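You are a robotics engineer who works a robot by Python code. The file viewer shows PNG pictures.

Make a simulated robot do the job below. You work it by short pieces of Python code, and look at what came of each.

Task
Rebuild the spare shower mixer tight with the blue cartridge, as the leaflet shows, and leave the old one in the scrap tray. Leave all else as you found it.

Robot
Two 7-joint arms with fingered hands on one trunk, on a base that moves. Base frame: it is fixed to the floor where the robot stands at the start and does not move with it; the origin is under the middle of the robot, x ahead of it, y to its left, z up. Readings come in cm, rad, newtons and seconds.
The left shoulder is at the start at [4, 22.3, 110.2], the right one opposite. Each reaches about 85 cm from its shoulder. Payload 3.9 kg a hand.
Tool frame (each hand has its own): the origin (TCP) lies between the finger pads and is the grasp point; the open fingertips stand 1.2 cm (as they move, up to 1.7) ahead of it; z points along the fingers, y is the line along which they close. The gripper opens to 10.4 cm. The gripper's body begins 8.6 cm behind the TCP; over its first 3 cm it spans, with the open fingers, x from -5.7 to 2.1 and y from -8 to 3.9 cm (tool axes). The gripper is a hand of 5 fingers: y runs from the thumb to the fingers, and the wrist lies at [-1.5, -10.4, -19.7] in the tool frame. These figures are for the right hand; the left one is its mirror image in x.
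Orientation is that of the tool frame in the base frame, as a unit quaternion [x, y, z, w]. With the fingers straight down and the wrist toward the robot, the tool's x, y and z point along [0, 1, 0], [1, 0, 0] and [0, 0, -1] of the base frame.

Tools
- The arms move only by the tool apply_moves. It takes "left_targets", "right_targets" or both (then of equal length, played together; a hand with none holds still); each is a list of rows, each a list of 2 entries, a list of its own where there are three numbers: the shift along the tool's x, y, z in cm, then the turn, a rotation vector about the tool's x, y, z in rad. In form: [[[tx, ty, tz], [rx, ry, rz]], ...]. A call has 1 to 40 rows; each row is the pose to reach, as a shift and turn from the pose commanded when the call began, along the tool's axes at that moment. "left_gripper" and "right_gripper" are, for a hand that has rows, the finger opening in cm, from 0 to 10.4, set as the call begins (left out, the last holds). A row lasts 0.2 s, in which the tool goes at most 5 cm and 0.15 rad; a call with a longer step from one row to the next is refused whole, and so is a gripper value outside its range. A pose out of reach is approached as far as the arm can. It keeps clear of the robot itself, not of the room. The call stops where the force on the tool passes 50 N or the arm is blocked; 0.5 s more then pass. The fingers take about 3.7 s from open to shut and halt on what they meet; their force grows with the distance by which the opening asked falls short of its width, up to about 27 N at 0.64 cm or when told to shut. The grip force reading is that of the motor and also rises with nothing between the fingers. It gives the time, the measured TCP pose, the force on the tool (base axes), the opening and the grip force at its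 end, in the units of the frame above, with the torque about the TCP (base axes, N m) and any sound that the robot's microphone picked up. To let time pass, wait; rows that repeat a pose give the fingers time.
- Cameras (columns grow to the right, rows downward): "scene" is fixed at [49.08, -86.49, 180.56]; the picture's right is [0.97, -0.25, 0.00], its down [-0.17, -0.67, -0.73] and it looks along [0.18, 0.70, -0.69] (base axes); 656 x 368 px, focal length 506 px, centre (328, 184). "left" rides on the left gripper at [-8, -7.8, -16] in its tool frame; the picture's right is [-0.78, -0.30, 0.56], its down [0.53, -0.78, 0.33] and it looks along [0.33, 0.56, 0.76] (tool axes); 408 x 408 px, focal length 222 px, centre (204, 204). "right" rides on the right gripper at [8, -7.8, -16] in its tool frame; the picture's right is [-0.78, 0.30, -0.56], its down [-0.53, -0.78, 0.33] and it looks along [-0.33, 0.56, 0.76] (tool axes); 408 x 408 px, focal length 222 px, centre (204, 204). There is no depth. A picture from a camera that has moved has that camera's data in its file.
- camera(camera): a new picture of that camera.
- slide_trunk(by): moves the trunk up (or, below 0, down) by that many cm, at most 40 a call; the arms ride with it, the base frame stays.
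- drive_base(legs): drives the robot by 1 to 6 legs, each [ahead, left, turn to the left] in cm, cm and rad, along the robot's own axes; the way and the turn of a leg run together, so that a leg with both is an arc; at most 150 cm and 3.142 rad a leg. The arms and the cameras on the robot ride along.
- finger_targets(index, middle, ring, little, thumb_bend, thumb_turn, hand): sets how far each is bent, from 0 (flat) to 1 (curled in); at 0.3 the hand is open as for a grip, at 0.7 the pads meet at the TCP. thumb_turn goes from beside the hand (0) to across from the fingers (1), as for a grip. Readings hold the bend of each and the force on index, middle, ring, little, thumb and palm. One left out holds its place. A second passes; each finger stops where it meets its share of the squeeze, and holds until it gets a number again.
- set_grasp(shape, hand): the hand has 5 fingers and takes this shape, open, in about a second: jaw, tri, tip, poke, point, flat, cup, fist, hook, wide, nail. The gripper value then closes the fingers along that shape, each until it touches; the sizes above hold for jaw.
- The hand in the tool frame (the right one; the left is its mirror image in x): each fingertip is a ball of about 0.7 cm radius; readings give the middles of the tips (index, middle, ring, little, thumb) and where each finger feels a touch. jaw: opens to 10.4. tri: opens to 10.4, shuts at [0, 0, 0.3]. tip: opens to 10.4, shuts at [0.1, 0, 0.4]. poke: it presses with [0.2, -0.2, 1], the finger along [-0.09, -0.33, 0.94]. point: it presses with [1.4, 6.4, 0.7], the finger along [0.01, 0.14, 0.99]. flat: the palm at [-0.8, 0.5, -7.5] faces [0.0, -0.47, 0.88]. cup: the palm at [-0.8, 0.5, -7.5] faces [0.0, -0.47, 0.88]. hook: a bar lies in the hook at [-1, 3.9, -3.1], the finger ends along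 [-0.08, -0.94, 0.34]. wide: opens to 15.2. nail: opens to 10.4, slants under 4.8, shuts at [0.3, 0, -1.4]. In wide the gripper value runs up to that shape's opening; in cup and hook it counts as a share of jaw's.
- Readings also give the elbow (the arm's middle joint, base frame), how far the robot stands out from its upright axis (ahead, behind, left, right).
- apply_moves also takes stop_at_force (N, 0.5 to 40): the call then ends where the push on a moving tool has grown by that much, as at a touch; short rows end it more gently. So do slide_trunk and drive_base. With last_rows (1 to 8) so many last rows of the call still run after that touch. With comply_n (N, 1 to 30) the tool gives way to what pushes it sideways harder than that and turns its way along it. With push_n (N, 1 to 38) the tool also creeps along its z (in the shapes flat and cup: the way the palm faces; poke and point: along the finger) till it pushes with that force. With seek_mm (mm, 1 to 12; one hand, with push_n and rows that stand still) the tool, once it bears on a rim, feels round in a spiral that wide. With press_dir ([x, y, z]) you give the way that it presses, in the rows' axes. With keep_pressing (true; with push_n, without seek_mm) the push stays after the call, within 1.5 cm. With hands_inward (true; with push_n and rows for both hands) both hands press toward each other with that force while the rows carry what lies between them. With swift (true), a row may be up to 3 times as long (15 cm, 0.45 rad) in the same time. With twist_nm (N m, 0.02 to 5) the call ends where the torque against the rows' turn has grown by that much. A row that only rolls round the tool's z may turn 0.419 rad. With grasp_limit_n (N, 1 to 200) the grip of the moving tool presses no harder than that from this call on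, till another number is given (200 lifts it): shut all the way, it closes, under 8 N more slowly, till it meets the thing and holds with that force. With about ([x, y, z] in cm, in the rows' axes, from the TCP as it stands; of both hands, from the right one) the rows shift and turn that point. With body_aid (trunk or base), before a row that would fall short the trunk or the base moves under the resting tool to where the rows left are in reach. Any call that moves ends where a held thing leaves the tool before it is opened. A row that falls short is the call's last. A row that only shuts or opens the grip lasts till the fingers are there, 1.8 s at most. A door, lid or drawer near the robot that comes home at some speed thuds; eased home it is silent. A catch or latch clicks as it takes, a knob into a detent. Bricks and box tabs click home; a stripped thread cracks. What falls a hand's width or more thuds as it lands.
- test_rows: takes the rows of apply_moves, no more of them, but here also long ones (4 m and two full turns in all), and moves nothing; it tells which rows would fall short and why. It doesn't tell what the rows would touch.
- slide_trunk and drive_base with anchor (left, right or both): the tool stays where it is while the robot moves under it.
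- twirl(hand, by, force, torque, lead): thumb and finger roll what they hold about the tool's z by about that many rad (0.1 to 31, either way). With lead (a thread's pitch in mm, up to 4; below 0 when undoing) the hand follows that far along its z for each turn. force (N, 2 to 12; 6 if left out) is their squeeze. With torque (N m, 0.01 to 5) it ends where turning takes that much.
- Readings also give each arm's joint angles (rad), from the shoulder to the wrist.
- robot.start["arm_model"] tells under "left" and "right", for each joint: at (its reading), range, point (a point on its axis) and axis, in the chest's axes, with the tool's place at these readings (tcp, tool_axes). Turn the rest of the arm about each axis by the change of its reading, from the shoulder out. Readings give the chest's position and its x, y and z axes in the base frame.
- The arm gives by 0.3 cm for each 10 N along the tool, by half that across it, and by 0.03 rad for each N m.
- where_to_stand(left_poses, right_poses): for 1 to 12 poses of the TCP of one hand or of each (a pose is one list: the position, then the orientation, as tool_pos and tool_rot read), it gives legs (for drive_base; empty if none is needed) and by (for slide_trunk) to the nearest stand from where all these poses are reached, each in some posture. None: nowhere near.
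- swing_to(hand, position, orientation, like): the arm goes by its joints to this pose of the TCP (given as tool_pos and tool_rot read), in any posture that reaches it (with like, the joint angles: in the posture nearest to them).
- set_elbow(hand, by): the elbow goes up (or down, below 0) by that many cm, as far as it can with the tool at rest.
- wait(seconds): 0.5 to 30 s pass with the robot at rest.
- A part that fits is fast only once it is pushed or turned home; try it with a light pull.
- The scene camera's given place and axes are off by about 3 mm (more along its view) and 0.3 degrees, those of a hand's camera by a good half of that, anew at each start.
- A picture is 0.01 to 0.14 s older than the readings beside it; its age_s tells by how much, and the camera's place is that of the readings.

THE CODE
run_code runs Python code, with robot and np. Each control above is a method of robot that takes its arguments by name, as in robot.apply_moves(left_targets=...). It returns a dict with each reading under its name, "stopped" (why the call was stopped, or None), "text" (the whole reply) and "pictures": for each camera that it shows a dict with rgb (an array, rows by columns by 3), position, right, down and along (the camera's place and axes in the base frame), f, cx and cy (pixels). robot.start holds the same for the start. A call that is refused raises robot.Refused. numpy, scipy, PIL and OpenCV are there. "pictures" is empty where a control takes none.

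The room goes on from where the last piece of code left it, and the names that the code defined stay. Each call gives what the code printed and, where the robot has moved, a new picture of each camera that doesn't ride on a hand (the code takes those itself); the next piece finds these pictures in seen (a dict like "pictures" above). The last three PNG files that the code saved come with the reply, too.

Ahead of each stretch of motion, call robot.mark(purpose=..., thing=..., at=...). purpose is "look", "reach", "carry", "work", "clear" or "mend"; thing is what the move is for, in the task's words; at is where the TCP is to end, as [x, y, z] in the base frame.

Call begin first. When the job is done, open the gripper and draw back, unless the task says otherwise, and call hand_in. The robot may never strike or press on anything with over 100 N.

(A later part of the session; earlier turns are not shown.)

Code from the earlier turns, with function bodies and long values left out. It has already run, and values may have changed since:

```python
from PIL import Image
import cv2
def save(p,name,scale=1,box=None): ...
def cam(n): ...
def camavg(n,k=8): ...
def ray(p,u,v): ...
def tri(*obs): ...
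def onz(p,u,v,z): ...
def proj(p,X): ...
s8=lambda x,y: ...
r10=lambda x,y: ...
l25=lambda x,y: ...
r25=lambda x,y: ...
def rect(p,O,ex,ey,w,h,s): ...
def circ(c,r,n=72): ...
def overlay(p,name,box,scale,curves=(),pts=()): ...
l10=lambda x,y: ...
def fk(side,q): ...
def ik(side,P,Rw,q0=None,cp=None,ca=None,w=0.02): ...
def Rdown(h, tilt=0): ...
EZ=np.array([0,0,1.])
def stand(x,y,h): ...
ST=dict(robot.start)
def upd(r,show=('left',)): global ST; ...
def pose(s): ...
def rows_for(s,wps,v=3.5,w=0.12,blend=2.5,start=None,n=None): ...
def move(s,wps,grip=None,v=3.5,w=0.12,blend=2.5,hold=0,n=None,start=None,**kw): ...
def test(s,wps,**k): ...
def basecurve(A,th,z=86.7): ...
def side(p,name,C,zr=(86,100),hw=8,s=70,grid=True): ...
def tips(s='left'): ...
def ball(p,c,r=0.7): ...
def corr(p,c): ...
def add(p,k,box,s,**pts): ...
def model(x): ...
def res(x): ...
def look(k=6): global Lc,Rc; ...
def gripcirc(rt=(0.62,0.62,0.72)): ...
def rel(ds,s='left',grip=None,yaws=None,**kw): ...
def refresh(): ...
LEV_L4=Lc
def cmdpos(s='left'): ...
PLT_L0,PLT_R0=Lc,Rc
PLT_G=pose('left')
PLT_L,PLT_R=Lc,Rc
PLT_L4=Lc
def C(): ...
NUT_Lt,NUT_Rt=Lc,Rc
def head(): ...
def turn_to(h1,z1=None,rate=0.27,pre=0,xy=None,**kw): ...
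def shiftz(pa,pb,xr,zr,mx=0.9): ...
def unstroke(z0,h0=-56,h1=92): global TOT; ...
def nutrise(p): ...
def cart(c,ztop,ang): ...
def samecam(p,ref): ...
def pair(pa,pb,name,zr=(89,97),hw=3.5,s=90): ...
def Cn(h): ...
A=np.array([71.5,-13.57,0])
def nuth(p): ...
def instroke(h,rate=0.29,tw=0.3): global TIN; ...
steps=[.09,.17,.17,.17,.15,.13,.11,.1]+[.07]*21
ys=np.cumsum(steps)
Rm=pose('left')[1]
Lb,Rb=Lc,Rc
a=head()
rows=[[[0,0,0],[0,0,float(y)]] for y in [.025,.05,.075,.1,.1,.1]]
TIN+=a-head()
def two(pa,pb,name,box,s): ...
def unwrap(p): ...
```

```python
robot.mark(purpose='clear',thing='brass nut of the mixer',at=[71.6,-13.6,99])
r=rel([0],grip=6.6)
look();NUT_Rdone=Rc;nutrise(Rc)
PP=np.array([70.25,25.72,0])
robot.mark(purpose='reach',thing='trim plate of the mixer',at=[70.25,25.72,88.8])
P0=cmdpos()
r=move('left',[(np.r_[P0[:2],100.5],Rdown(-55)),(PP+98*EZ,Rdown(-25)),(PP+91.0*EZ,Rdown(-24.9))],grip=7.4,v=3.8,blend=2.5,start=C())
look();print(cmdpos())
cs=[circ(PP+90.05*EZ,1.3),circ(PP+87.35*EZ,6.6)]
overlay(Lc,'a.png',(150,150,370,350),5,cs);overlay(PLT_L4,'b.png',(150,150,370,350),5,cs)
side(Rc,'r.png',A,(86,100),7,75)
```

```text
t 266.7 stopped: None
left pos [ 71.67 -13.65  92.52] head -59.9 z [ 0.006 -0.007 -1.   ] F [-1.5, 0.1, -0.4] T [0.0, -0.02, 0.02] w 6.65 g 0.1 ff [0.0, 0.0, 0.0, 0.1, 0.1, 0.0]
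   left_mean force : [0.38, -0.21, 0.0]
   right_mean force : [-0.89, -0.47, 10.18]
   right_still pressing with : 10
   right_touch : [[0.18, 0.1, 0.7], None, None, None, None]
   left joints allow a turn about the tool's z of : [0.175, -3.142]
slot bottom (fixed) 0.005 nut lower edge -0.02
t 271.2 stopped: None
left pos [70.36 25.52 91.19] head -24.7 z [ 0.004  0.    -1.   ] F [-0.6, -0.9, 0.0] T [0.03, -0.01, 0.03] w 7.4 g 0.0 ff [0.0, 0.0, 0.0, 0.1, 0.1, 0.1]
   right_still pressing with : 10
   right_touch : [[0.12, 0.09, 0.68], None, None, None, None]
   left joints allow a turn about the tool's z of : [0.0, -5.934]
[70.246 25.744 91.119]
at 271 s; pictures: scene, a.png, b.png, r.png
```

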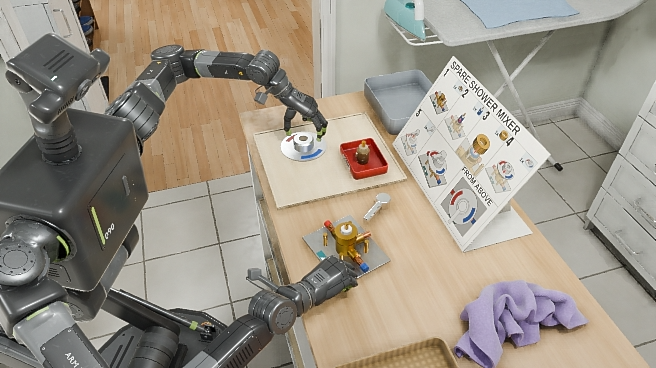

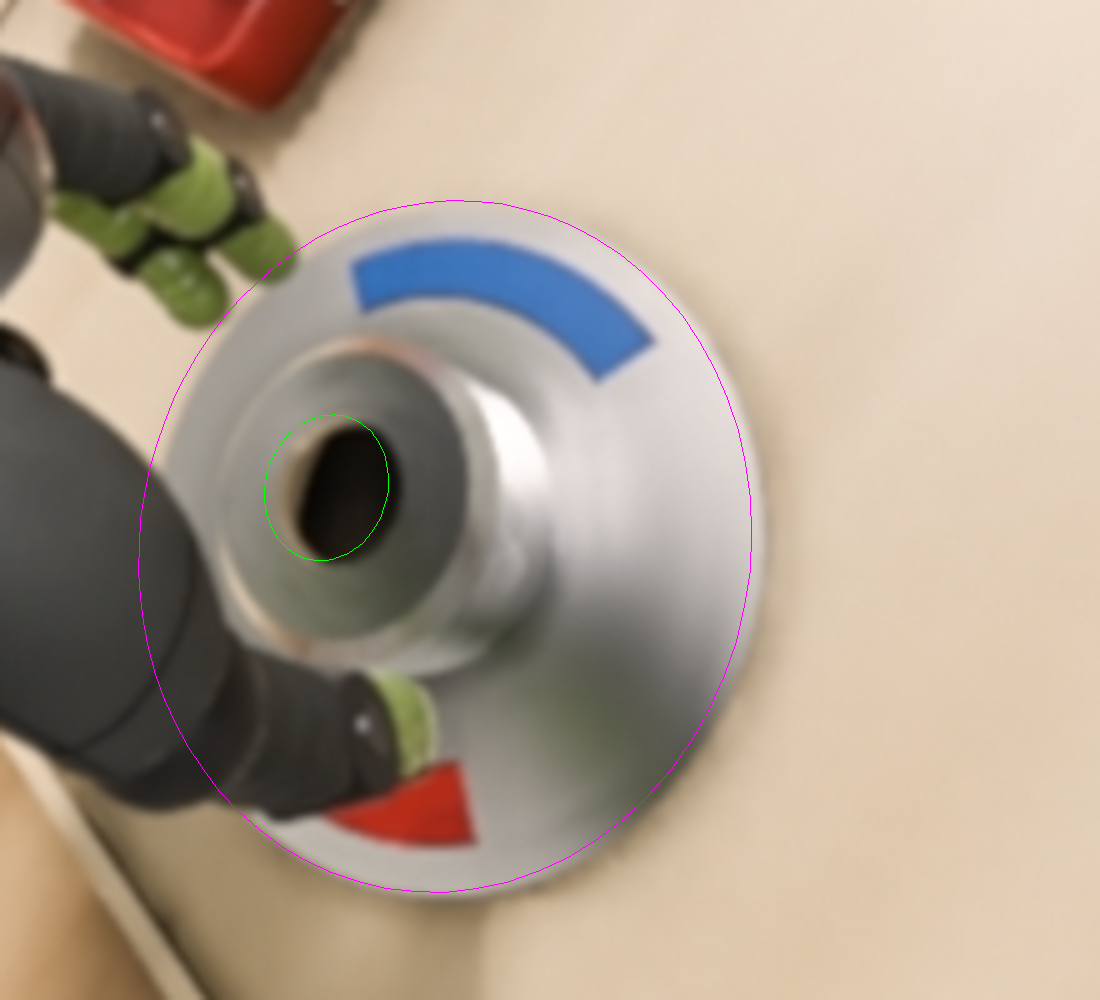

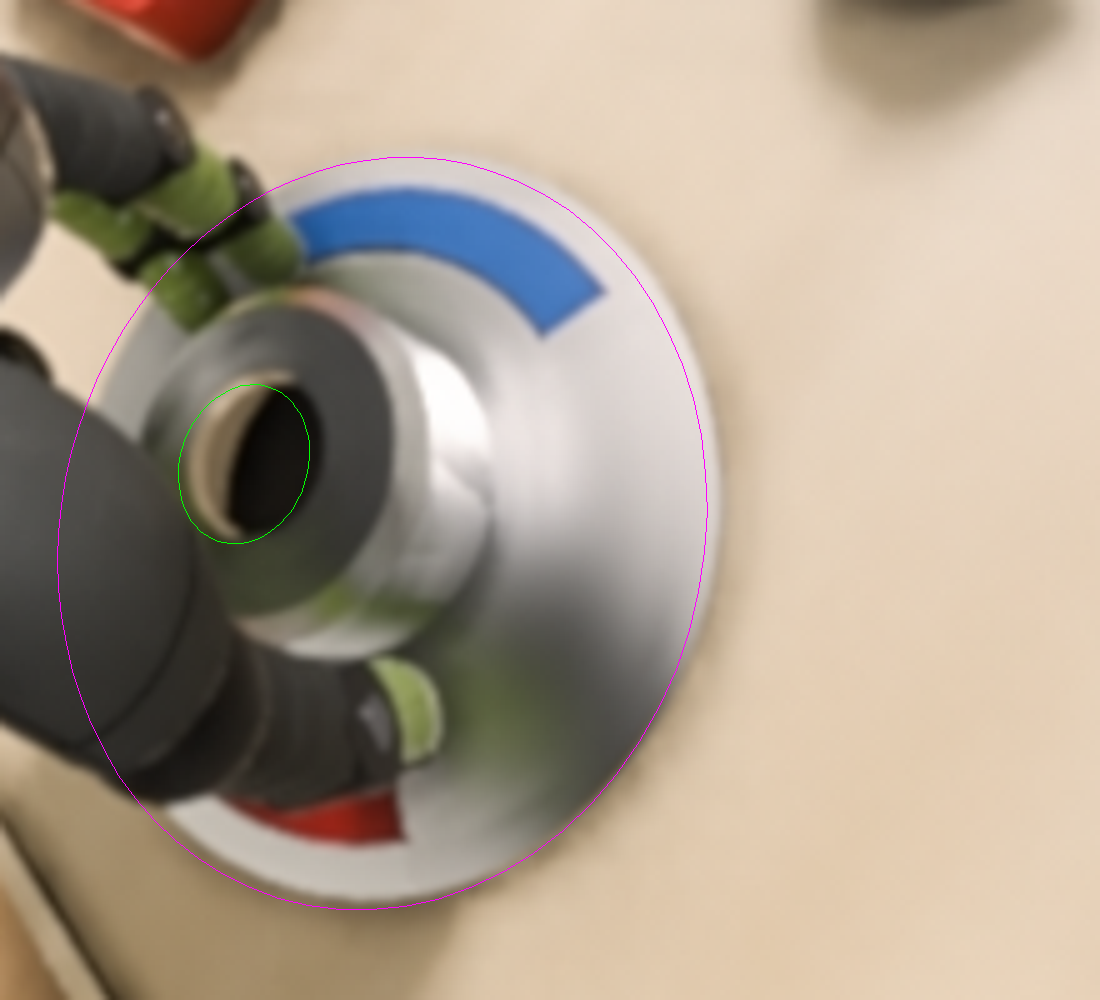

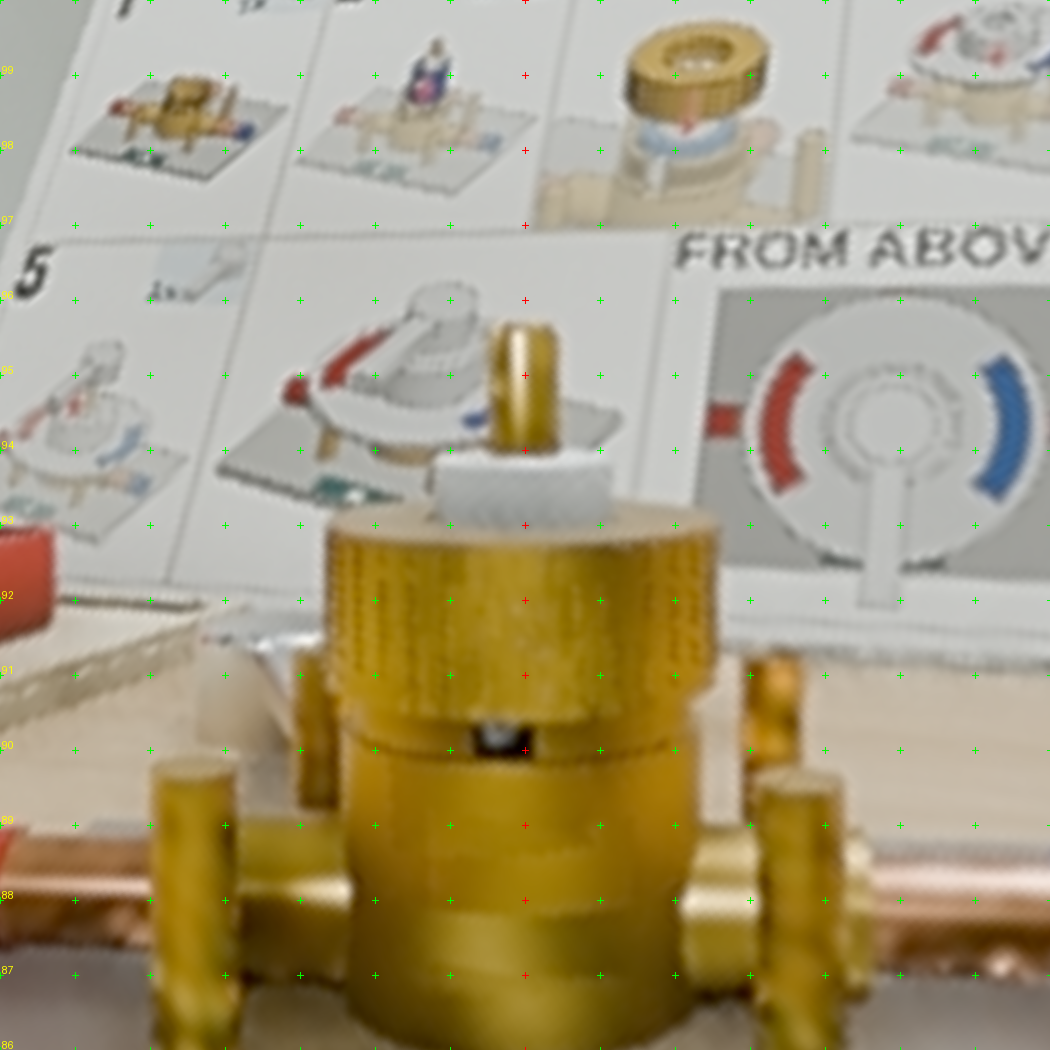

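```python
r=move('left',[(PP+[-.05,0,88.78],Rdown(-24.9))],grip=6.9,v=1.2,start=Cn(-24.9))
r=rel([0],grip=0,grasp_limit_n=18)
gripcirc();look()
assert ST['left_grip_force']>12 and min(ST['left_finger forces'][0],ST['left_finger forces'][1])>4
robot.mark(purpose='carry',thing='trim plate of the mixer',at=[71.55,-13.62,92.45])
AT=np.array([71.55,-13.62,0])
r=move('left',[(PP+99.5*EZ,Rdown(-24.9)),(AT+100*EZ,Rdown(-24.9)),(AT+95.5*EZ,None)],v=3.6,blend=2.2,start=Cn(-24.9))
look();print(cmdpos())
save(Lc,'l.png',5,(150,150,370,350));side(Rc,'r.png',A,(86,100),7.5,72)
```

```text
t 272.3 stopped: None
left pos [70.37 25.63 88.72] head -24.7 z [ 0.004  0.    -1.   ] F [0.7, 0.3, 0.1] T [0.05, -0.01, 0.0] w 6.98 g 0.0 ff [0.1, 0.0, 0.0, 0.0, 0.0, 0.1]
   right_still pressing with : 10
   right_touch : [[0.19, 0.12, 0.61], None, None, None, None]
   left joints allow a turn about the tool's z of : [0.0, -5.934]
t 274.0 stopped: None
left pos [70.28 25.74 88.85] head -24.7 z [ 0.004  0.    -1.   ] F [0.3, -1.0, -0.4] T [0.02, 0.01, -0.01] w 4.95 g 18.1 ff [9.1, 8.5, 0.1, 0.0, 17.8, 0.1]
   left_mean force : [-0.05, 0.01, 0.06]
   left_touch : [[-0.88, 2.7, 0.47], [0.7, 2.65, 0.4], None, None, [-0.07, -3.08, 0.33]]
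   right_mean force : [-0.27, -1.53, 9.07]
   right_still pressing with : 10
   right_touch : [[0.26, 0.08, 0.67], None, None, None, None]
   left joints allow a turn about the tool's z of : [0.0, -5.934]
tips [[-0.87, 3.12, 0.34], [0.87, 3.07, 0.36], [-0.07, -3.52, 0.3]] centre(tool) [-0.092 -0.104] r 2.7 base [70.149 25.7   88.499]
t 278.5 stopped: None
left pos [ 71.45 -13.5   95.61] head -25.2 z [-0.002  0.003 -1.   ] F [0.4, 1.0, -0.9] T [0.03, 0.01, 0.01] w 4.86 g 18.0 ff [9.1, 8.5, 0.0, 0.0, 17.9, 0.0]
   left_touch : [[-0.82, 2.7, 0.33], [0.69, 2.58, 0.38], None, None, [0.01, -3.02, 0.3]]
   right_still pressing with : 10
   right_touch : [[0.09, 0.08, 0.71], None, None, None, None]
   left joints allow a turn about the tool's z of : [0.698, -2.269]
[ 71.347 -13.608  95.455]
at 278 s; pictures: scene, l.png, r.png
```

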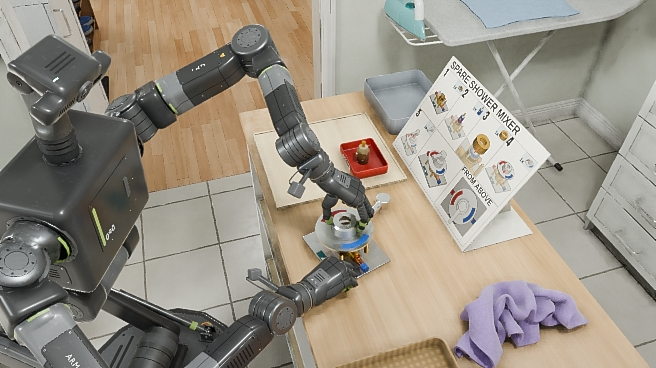

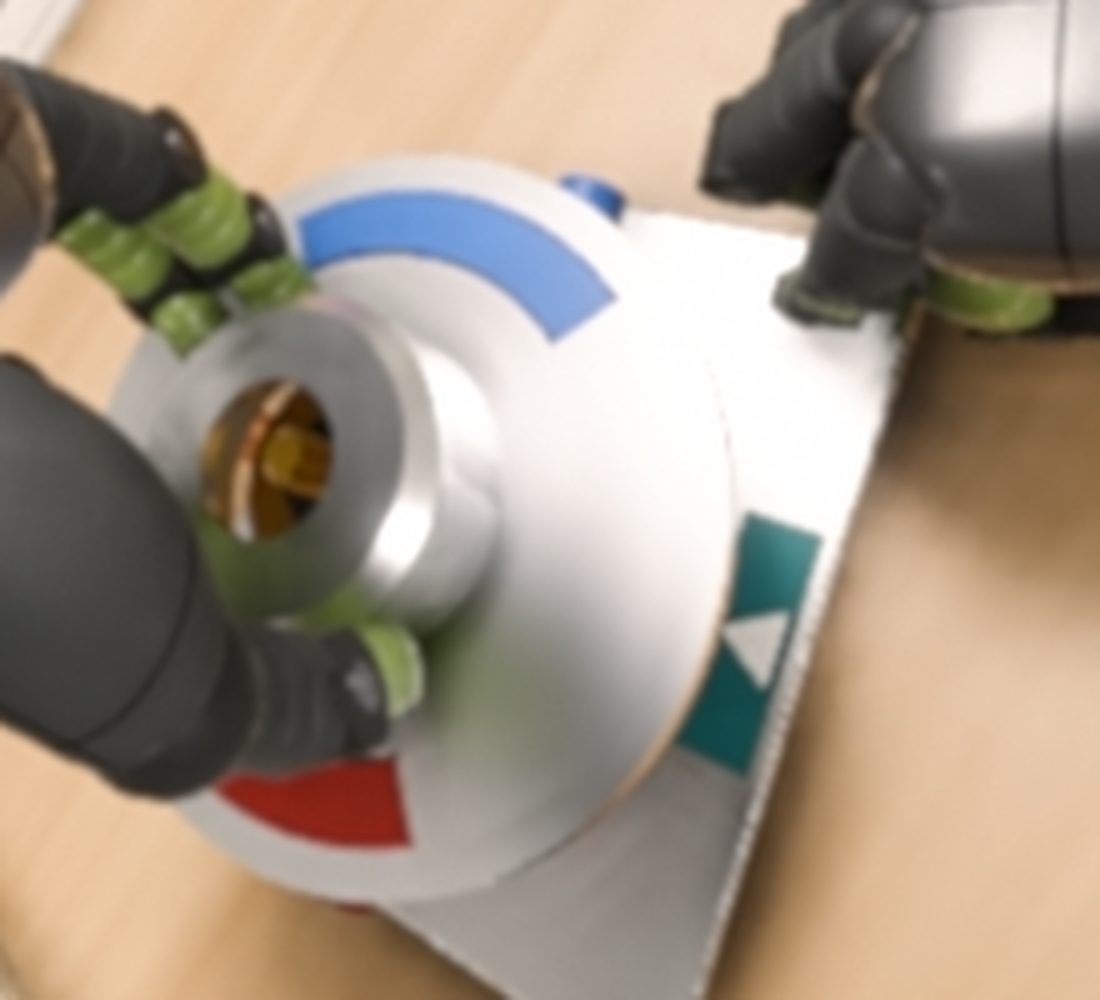

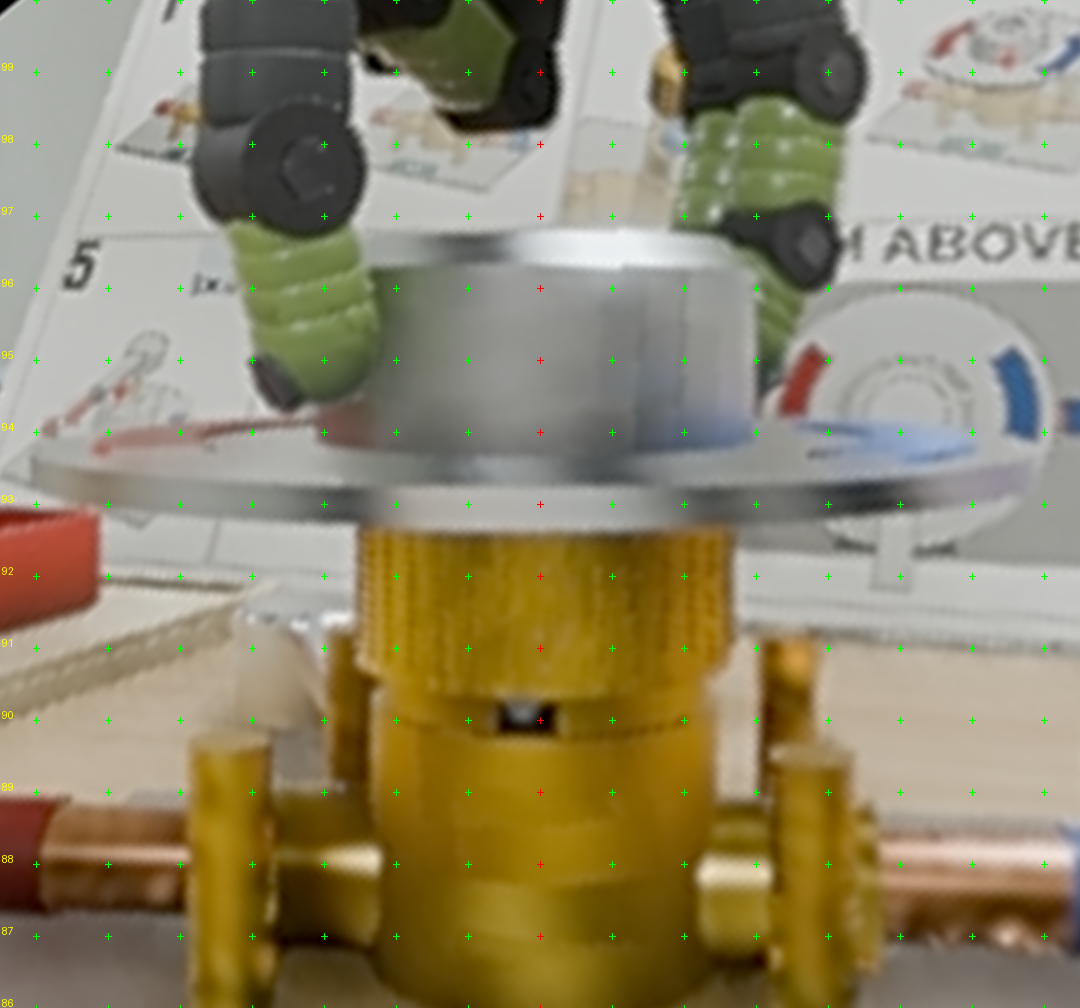

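```python
l5=lambda p,x,y,z:onz(p,150+x/5,150+y/5,z)
zt=pose('left')[0][2]
hole=l5(Lc,266,460,zt+1.25);stem=l5(Lc,283,457,95.75);print(hole,stem,stem-hole)
print('ref seated: hole',l5(PLT_L,254,448,PLT_G[0][2]+1.25),'stem',l5(PLT_L,186,424,95.75))
ang=lambda a,b:np.degrees(np.arctan2(*(a-b)[1::-1]))
print('plate now',ang(l5(Lc,412,845,zt-1.41),l5(Lc,618,297,zt-1.41)),'before',ang(l5(PLT_L,402,833,91.05),l5(PLT_L,605,287,91.05)))
print('base edge now',ang(l5(Lc,700,990,86.7),l5(Lc,885,400,86.7)),'before',ang(l5(PLT_L0,703,990,86.7),l5(PLT_L0,888,400,86.7)))
print('label now',l5(Lc,748,514,86.7),l5(Lc,820,538,86.7),l5(Lc,742,775,86.7),'before',l5(PLT_L0,758,521,86.7),l5(PLT_L0,822,543,86.7),l5(PLT_L0,742,782,86.7))
```

```text
[ 71.06  -13.779  96.86 ] [ 71.572 -13.738  95.75 ] [ 0.512  0.04  -1.11 ]
ref seated: hole [ 71.454 -13.71   93.71 ] stem [ 71.254 -13.769  95.75 ]
plate now 106.4161850033087 before 107.35424337811166
base edge now 107.71805576320716 before 108.19413141154357
label now [ 67.402 -17.527  86.7  ] [ 66.06  -17.965  86.7  ] [ 64.629 -13.319  86.7  ] before [ 67.207 -17.564  86.7  ] [ 66.03  -17.947  86.7  ] [ 64.584 -13.315  86.7  ]
at 278 s; pictures: none, as the robot has not moved
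```

```python
ds=[[.25,.02,-.03],[.46,.04,-.12]]+[[.46,.04,-z] for z in[.3,.5,.75,1.05,1.4,1.8,2.1,2.35,2.6,2.8,2.95,3.1,3.25,3.4]]
r=rel(ds,yaws=[0.009]*len(ds),stop_at_force=7,comply_n=2.5)
look();print(cmdpos());gripcirc()
save(Lc,'l.png',5,(150,150,370,350));pair(PLT_R,Rc,'r.png',zr=(86,98),hw=7.5,s=45)
```

```text
t 282.3 stopped: stopped in row 16 (left hand): the force on the tool changed by as much as was asked; the commanded pose now lies on the row's line, as far along as the tool got
left pos [ 71.8  -13.59  92.51] head -24.7 z [ 0.003 -0.001 -1.   ] F [-1.7, 1.4, 1.5] T [-0.02, -0.01, 0.02] w 4.86 g 17.8 ff [8.6, 8.2, 0.0, 0.0, 18.7, 0.0]
   left_touch : [[-0.98, 2.59, 0.42], [0.65, 2.48, 0.38], None, None, [-0.05, -3.18, 0.26]]
   right_still pressing with : 10
   right_touch : [[0.17, 0.05, 0.69], None, None, None, None]
   left joints allow a turn about the tool's z of : [0.698, -2.443]
   heard : snap
   stopped in row 16 (left hand) : the force on the tool changed by as much as was asked; the commanded pose now lies on the row's line, as far along as the tool got
[ 71.873 -13.575  92.575]
tips [[-0.93, 3.05, 0.44], [0.89, 2.93, 0.4], [0.06, -3.72, 0.26]] centre(tool) [-0.234 -0.255] r 2.76 base [ 71.471 -13.696  92.159]
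at 282 s; pictures: scene, l.png, r.png
```

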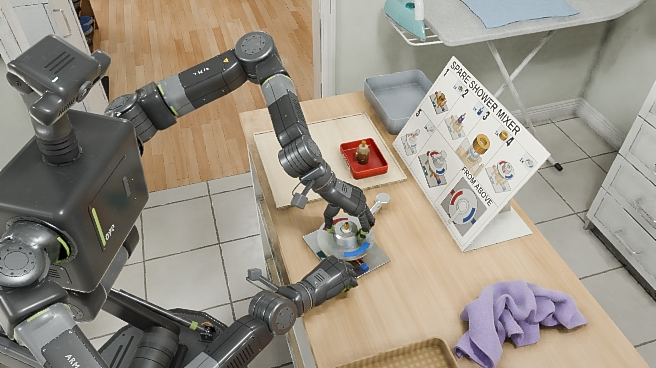

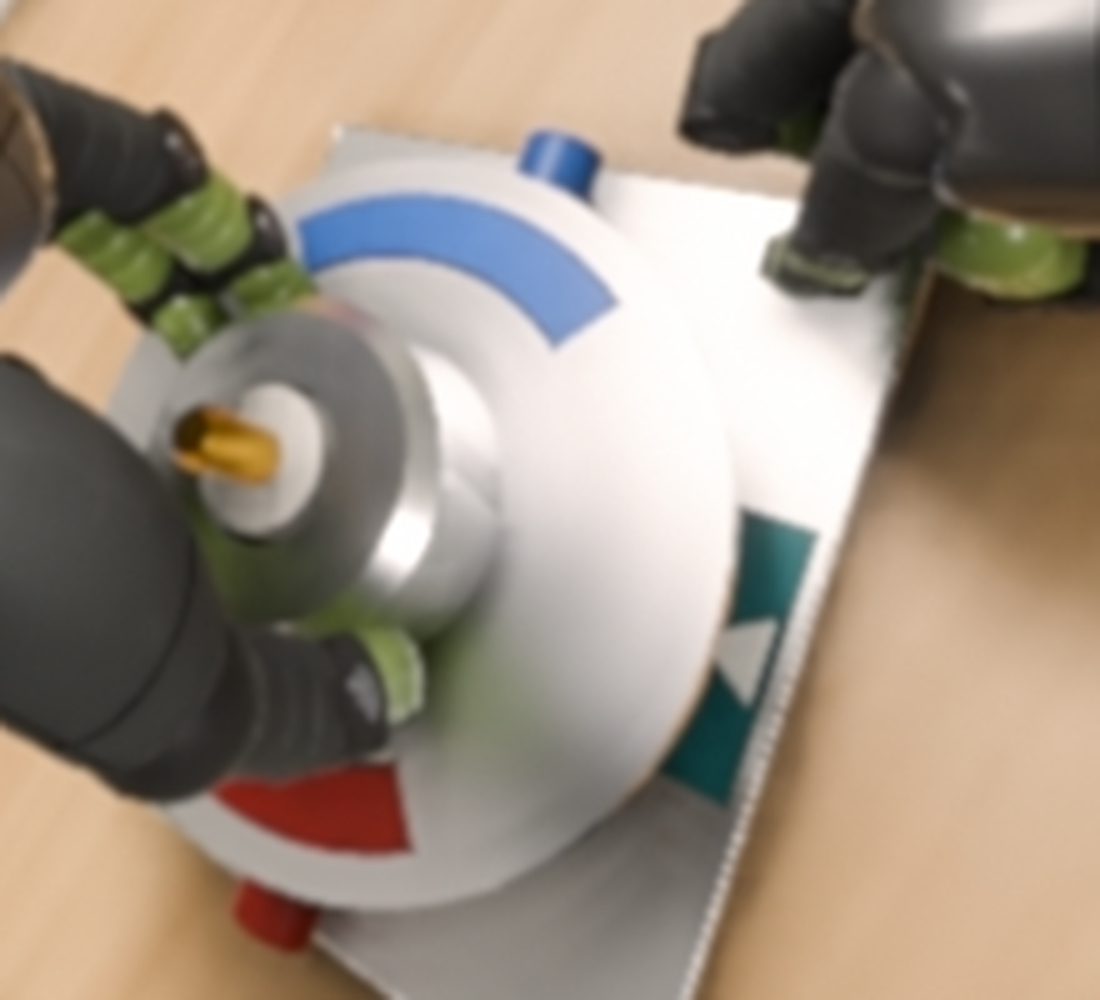

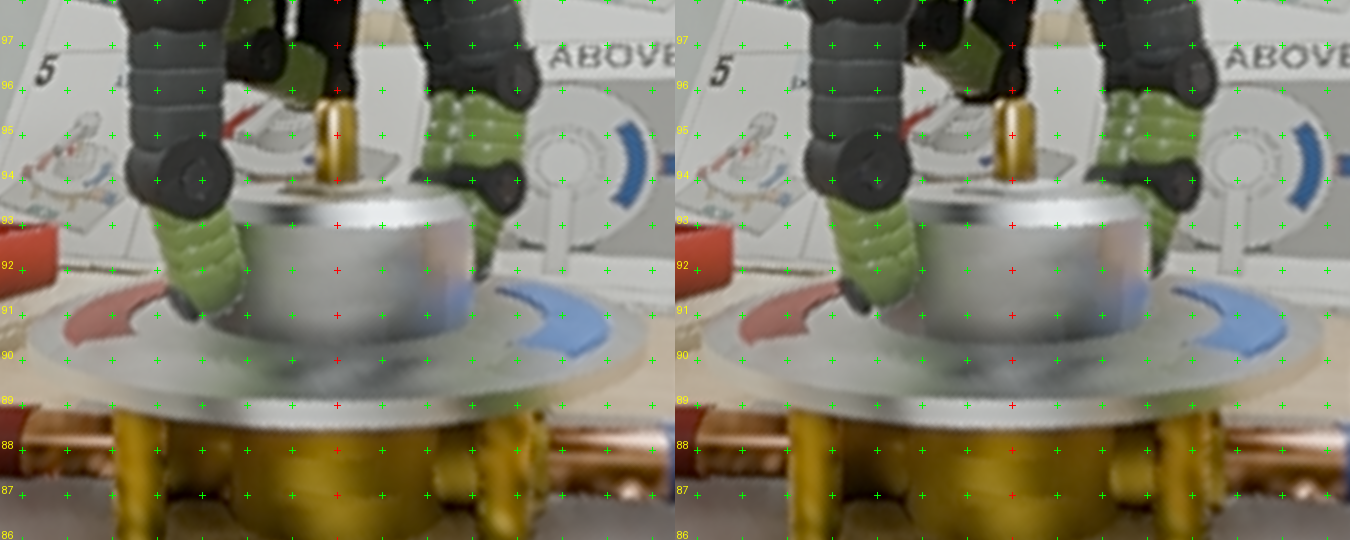

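```python
Rb=Rc
print('plate height vs original',shiftz(PLT_R,Rc,(-1,1),(88.3,89.4),.4),shiftz(PLT_R,Rc,(-.5,2),(92.7,93.4),.4))
robot.mark(purpose='work',thing='trim plate of the mixer (light pull to check)',at=[71.8,-13.6,92.6])
r=rel([.04,.08,.12,.15,.18,.21,.24,.27],stop_at_force=4.0)
look();print(cmdpos())
print('plate rise',shiftz(Rb,Rc,(-1,1),(88.3,89.4),.4),shiftz(Rb,Rc,(-.5,2),(92.7,93.4),.4))
```

```text
plate height vs original 0.015 0.02
t 284.5 stopped: stopped in row 8 (left hand): the force on the tool changed by as much as was asked; the commanded pose now lies on the row's line, as far along as the tool got
left pos [ 71.81 -13.58  92.54] head -24.7 z [ 0.003 -0.001 -1.   ] F [-1.1, 0.4, -1.8] T [-0.01, -0.02, 0.02] w 4.78 g 17.8 ff [9.0, 8.5, 0.1, 0.0, 18.0, 0.0]
   left_touch : [[-0.88, 2.62, 0.38], [0.72, 2.49, 0.4], None, None, [-0.01, -3.24, 0.36]]
   right_still pressing with : 10
   right_touch : [[0.21, 0.06, 0.64], None, None, None, None]
   left joints allow a turn about the tool's z of : [0.698, -2.443]
   stopped in row 8 (left hand) : the force on the tool changed by as much as was asked; the commanded pose now lies on the row's line, as far along as the tool got
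[ 71.892 -13.593  92.571]
plate rise -0.005 -0.005
at 284 s; pictures: scene
```

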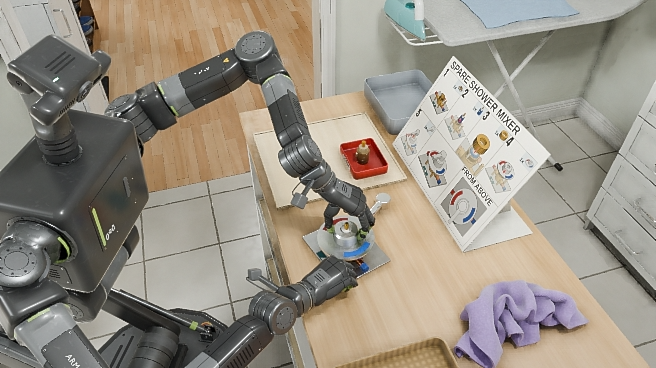

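```python
robot.mark(purpose='clear',thing='trim plate of the mixer',at=[71.7,-13.6,99])
r=rel([[-.1,0,-.03],[-.2,0,-.03],[-.25,0,0]],grip=7.2)
PL=np.array([85.2,-1.45,0])
robot.mark(purpose='reach',thing='lever of the mixer',at=[85.2,-1.45,87.77])
P0=cmdpos()
r=move('left',[(np.r_[P0[:2],99],Rdown(-25)),(PL+97.5*EZ,Rdown(-34)),(PL+90.3*EZ,Rdown(-34.9))],v=3.2,blend=2.2,start=Cn(-24.7))
look();print(cmdpos());PLT_Rdone=Rc
cs=[circ(PL+88.5*EZ,1.85)]
overlay(Lc,'a.png',(150,150,370,350),5,cs);overlay(LEV_L4,'b.png',(150,150,370,350),5,cs)
pair(PLT_R0,Rc,'r.png',zr=(86,98),hw=7.5,s=45)
```

```text
t 285.5 stopped: None
left pos [ 71.58 -13.53  92.78] head -24.7 z [ 0.003 -0.001 -1.   ] F [-0.8, -0.3, -0.7] T [0.02, 0.01, 0.01] w 7.17 g 0.1 ff [0.0, 0.0, 0.1, 0.1, 0.1, 0.1]
   right_still pressing with : 10
   right_touch : [[0.21, 0.06, 0.67], None, None, None, None]
   left joints allow a turn about the tool's z of : [0.698, -2.443]
t 288.4 stopped: None
left pos [85.02 -1.51 90.29] head -35.1 z [-0.001 -0.003 -1.   ] F [0.1, 0.0, 0.2] T [0.02, 0.01, 0.02] w 7.34 g 0.1 ff [0.0, 0.1, 0.0, 0.0, 0.1, 0.0]
   right_still pressing with : 10
   right_touch : [[0.14, 0.08, 0.66], None, None, None, None]
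   left joints allow a turn about the tool's z of : [0.175, -2.094]
[85.217 -1.442 90.401]
at 288 s; pictures: scene, a.png, b.png, r.png
```

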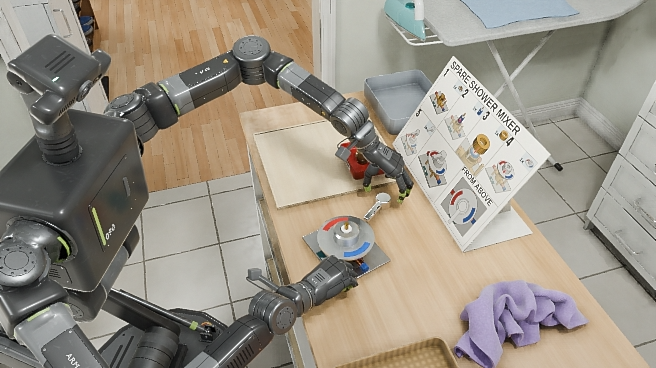

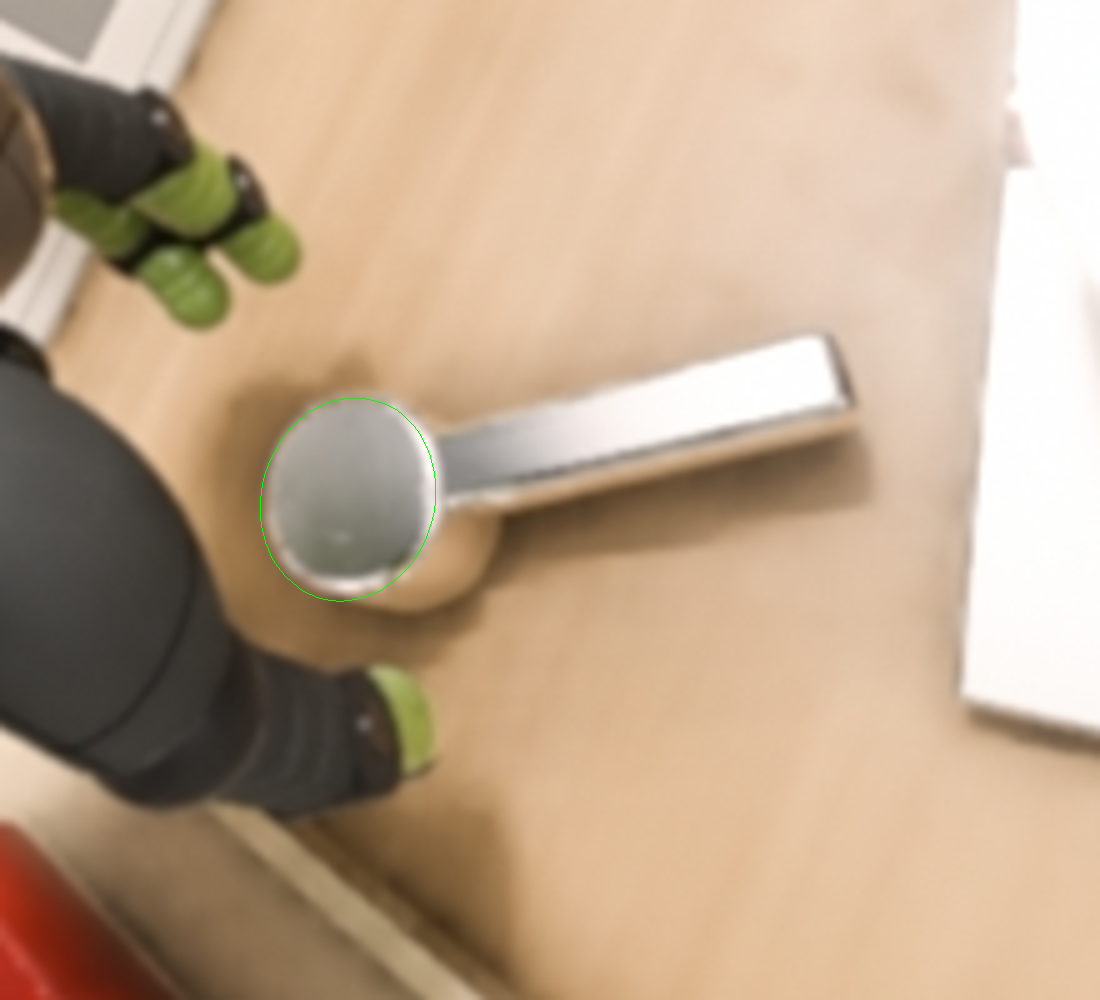

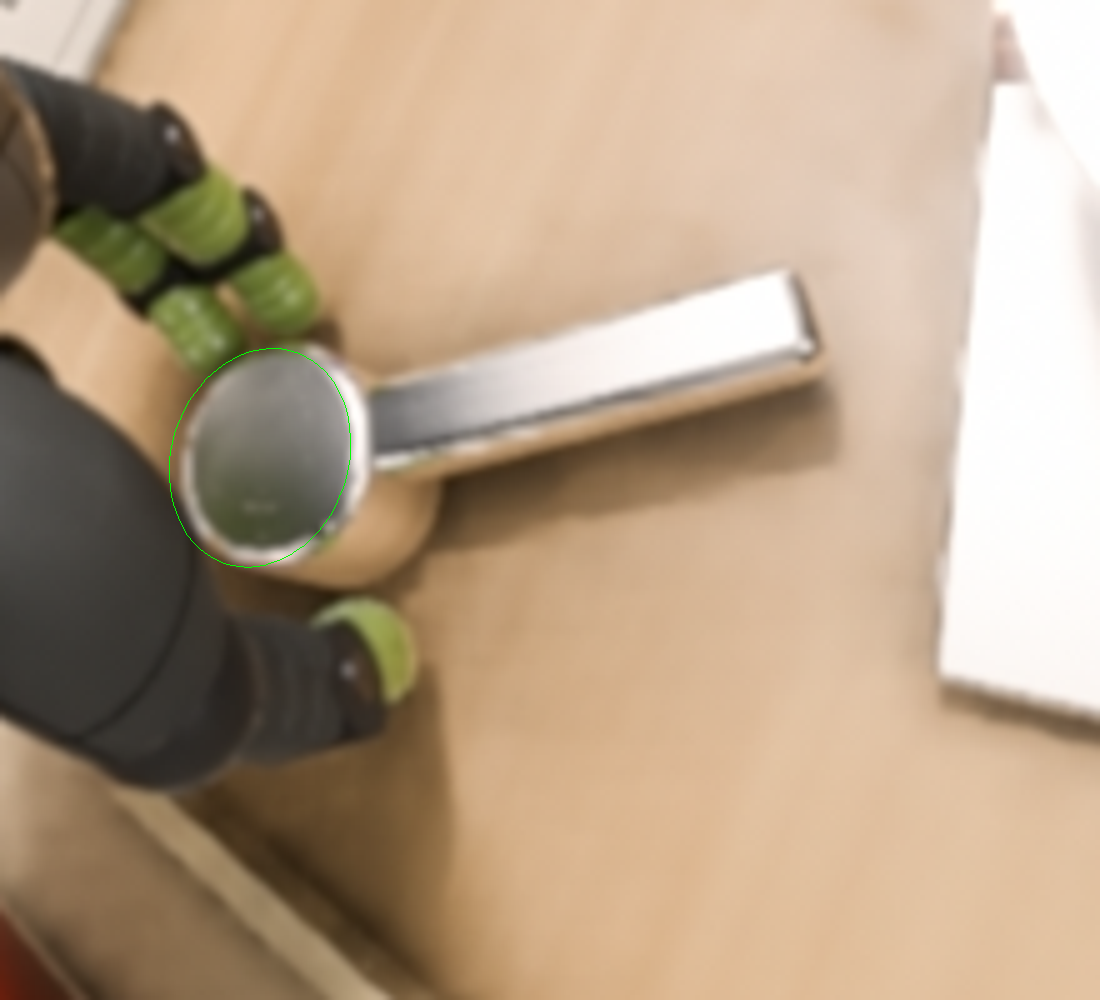

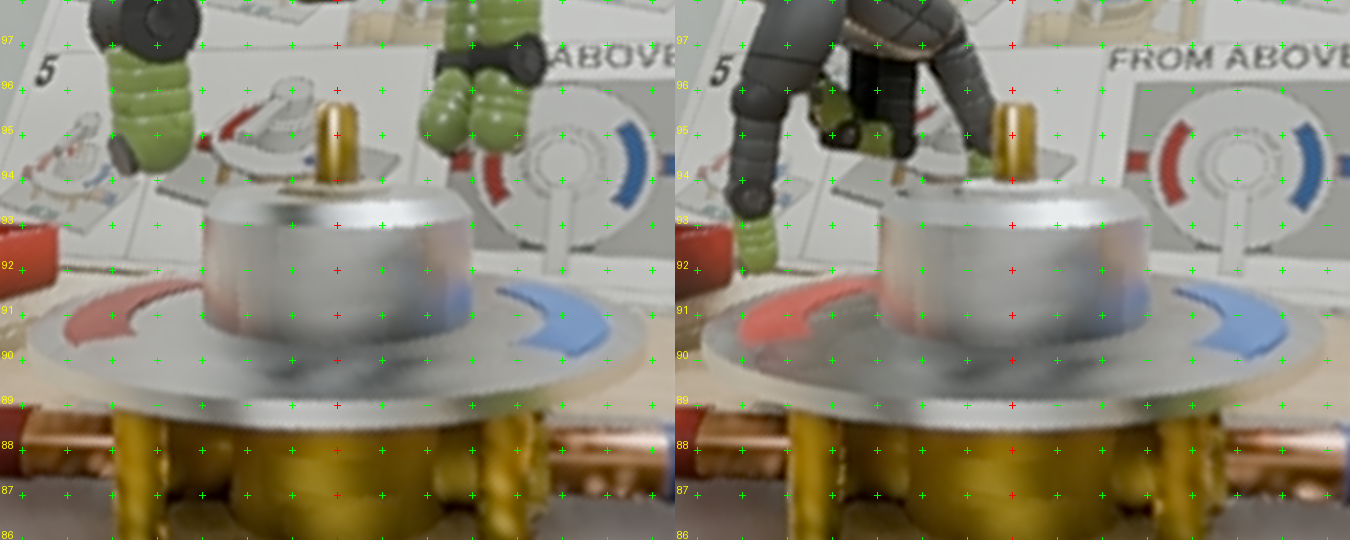

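```python
r=rel([[.03,.02,-.7],[.05,.02,-1.6],[.05,.02,-2.3],[.05,.02,-2.62]],grip=5.0)
r=rel([0],grip=0,grasp_limit_n=18)
gripcirc();look();save(Lc,'a.png',5,(150,150,370,350))
assert ST['left_grip_force']>12 and min(ST['left_finger forces'][0],ST['left_finger forces'][1])>4
robot.mark(purpose='carry',thing='lever of the mixer',at=[71.6,-13.5,95.8])
AT=np.array([71.58,-13.52,0])
r=move('left',[(PL+98.8*EZ,Rdown(-38)),(AT+99.8*EZ,Rdown(-57.3)),(AT+98.0*EZ,None)],v=3.0,blend=1.8,start=Cn(-35))
look();print(cmdpos());gripcirc()
save(Lc,'l.png',5,(150,150,370,350));side(Rc,'r.png',A,(90,102),6,90)
```

```text
t 290.3 stopped: None
left pos [85.38 -1.4  87.83] head -35.1 z [-0.001 -0.003 -1.   ] F [-0.2, 0.0, -0.4] T [0.01, 0.0, 0.04] w 4.93 g 0.1 ff [0.1, 0.0, 0.0, 0.0, 0.0, 0.0]
   right_still pressing with : 10
   right_touch : [[0.2, 0.15, 0.68], None, None, None, None]
   left joints allow a turn about the tool's z of : [0.175, -2.094]
t 292.0 stopped: None
left pos [85.32 -1.3  87.73] head -35.1 z [-0.001 -0.003 -1.   ] F [-0.2, 0.3, -0.6] T [-0.01, -0.02, -0.01] w 3.08 g 13.7 ff [7.7, 5.7, 0.1, 0.0, 12.4, 0.0]
   left_mean force : [-0.07, 0.08, -0.01]
   left_touch : [[-0.69, 1.87, 0.34], [0.51, 1.71, 0.27], None, None, [-0.14, -1.87, 0.32]]
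   right_mean force : [-1.06, -0.87, 10.11]
   right_still pressing with : 10
   right_touch : [[0.11, 0.19, 0.67], None, None, None, None]
   left joints allow a turn about the tool's z of : [0.175, -2.094]
tips [[-0.92, 2.14, 0.34], [0.93, 1.91, 0.31], [-0.06, -2.39, 0.31]] centre(tool) [-0.25  -0.028] r 1.65 base [85.153 -1.49  87.381]
t 294.9 stopped: None
left pos [ 71.68 -13.79  98.07] head -56.9 z [-0.002  0.001 -1.   ] F [0.7, -0.1, -1.0] T [0.0, 0.0, 0.03] w 2.81 g 17.6 ff [10.2, 6.4, 0.0, 0.0, 16.5, 0.0]
   left_touch : [[-0.69, 1.91, 0.42], [0.57, 1.63, 0.4], None, None, [-0.22, -1.82, 0.35]]
   right_still pressing with : 10
   right_touch : [[0.24, 0.1, 0.76], None, None, None, None]
   left joints allow a turn about the tool's z of : [0.175, -2.793]
[ 71.577 -13.624  97.996]
tips [[-0.92, 2.14, 0.34], [1.03, 1.96, 0.34], [0.04, -2.25, 0.32]] centre(tool) [-0.128  0.065] r 1.6 base [ 71.607 -13.914  97.72 ]
at 295 s; pictures: scene, a.png, l.png, r.png
```

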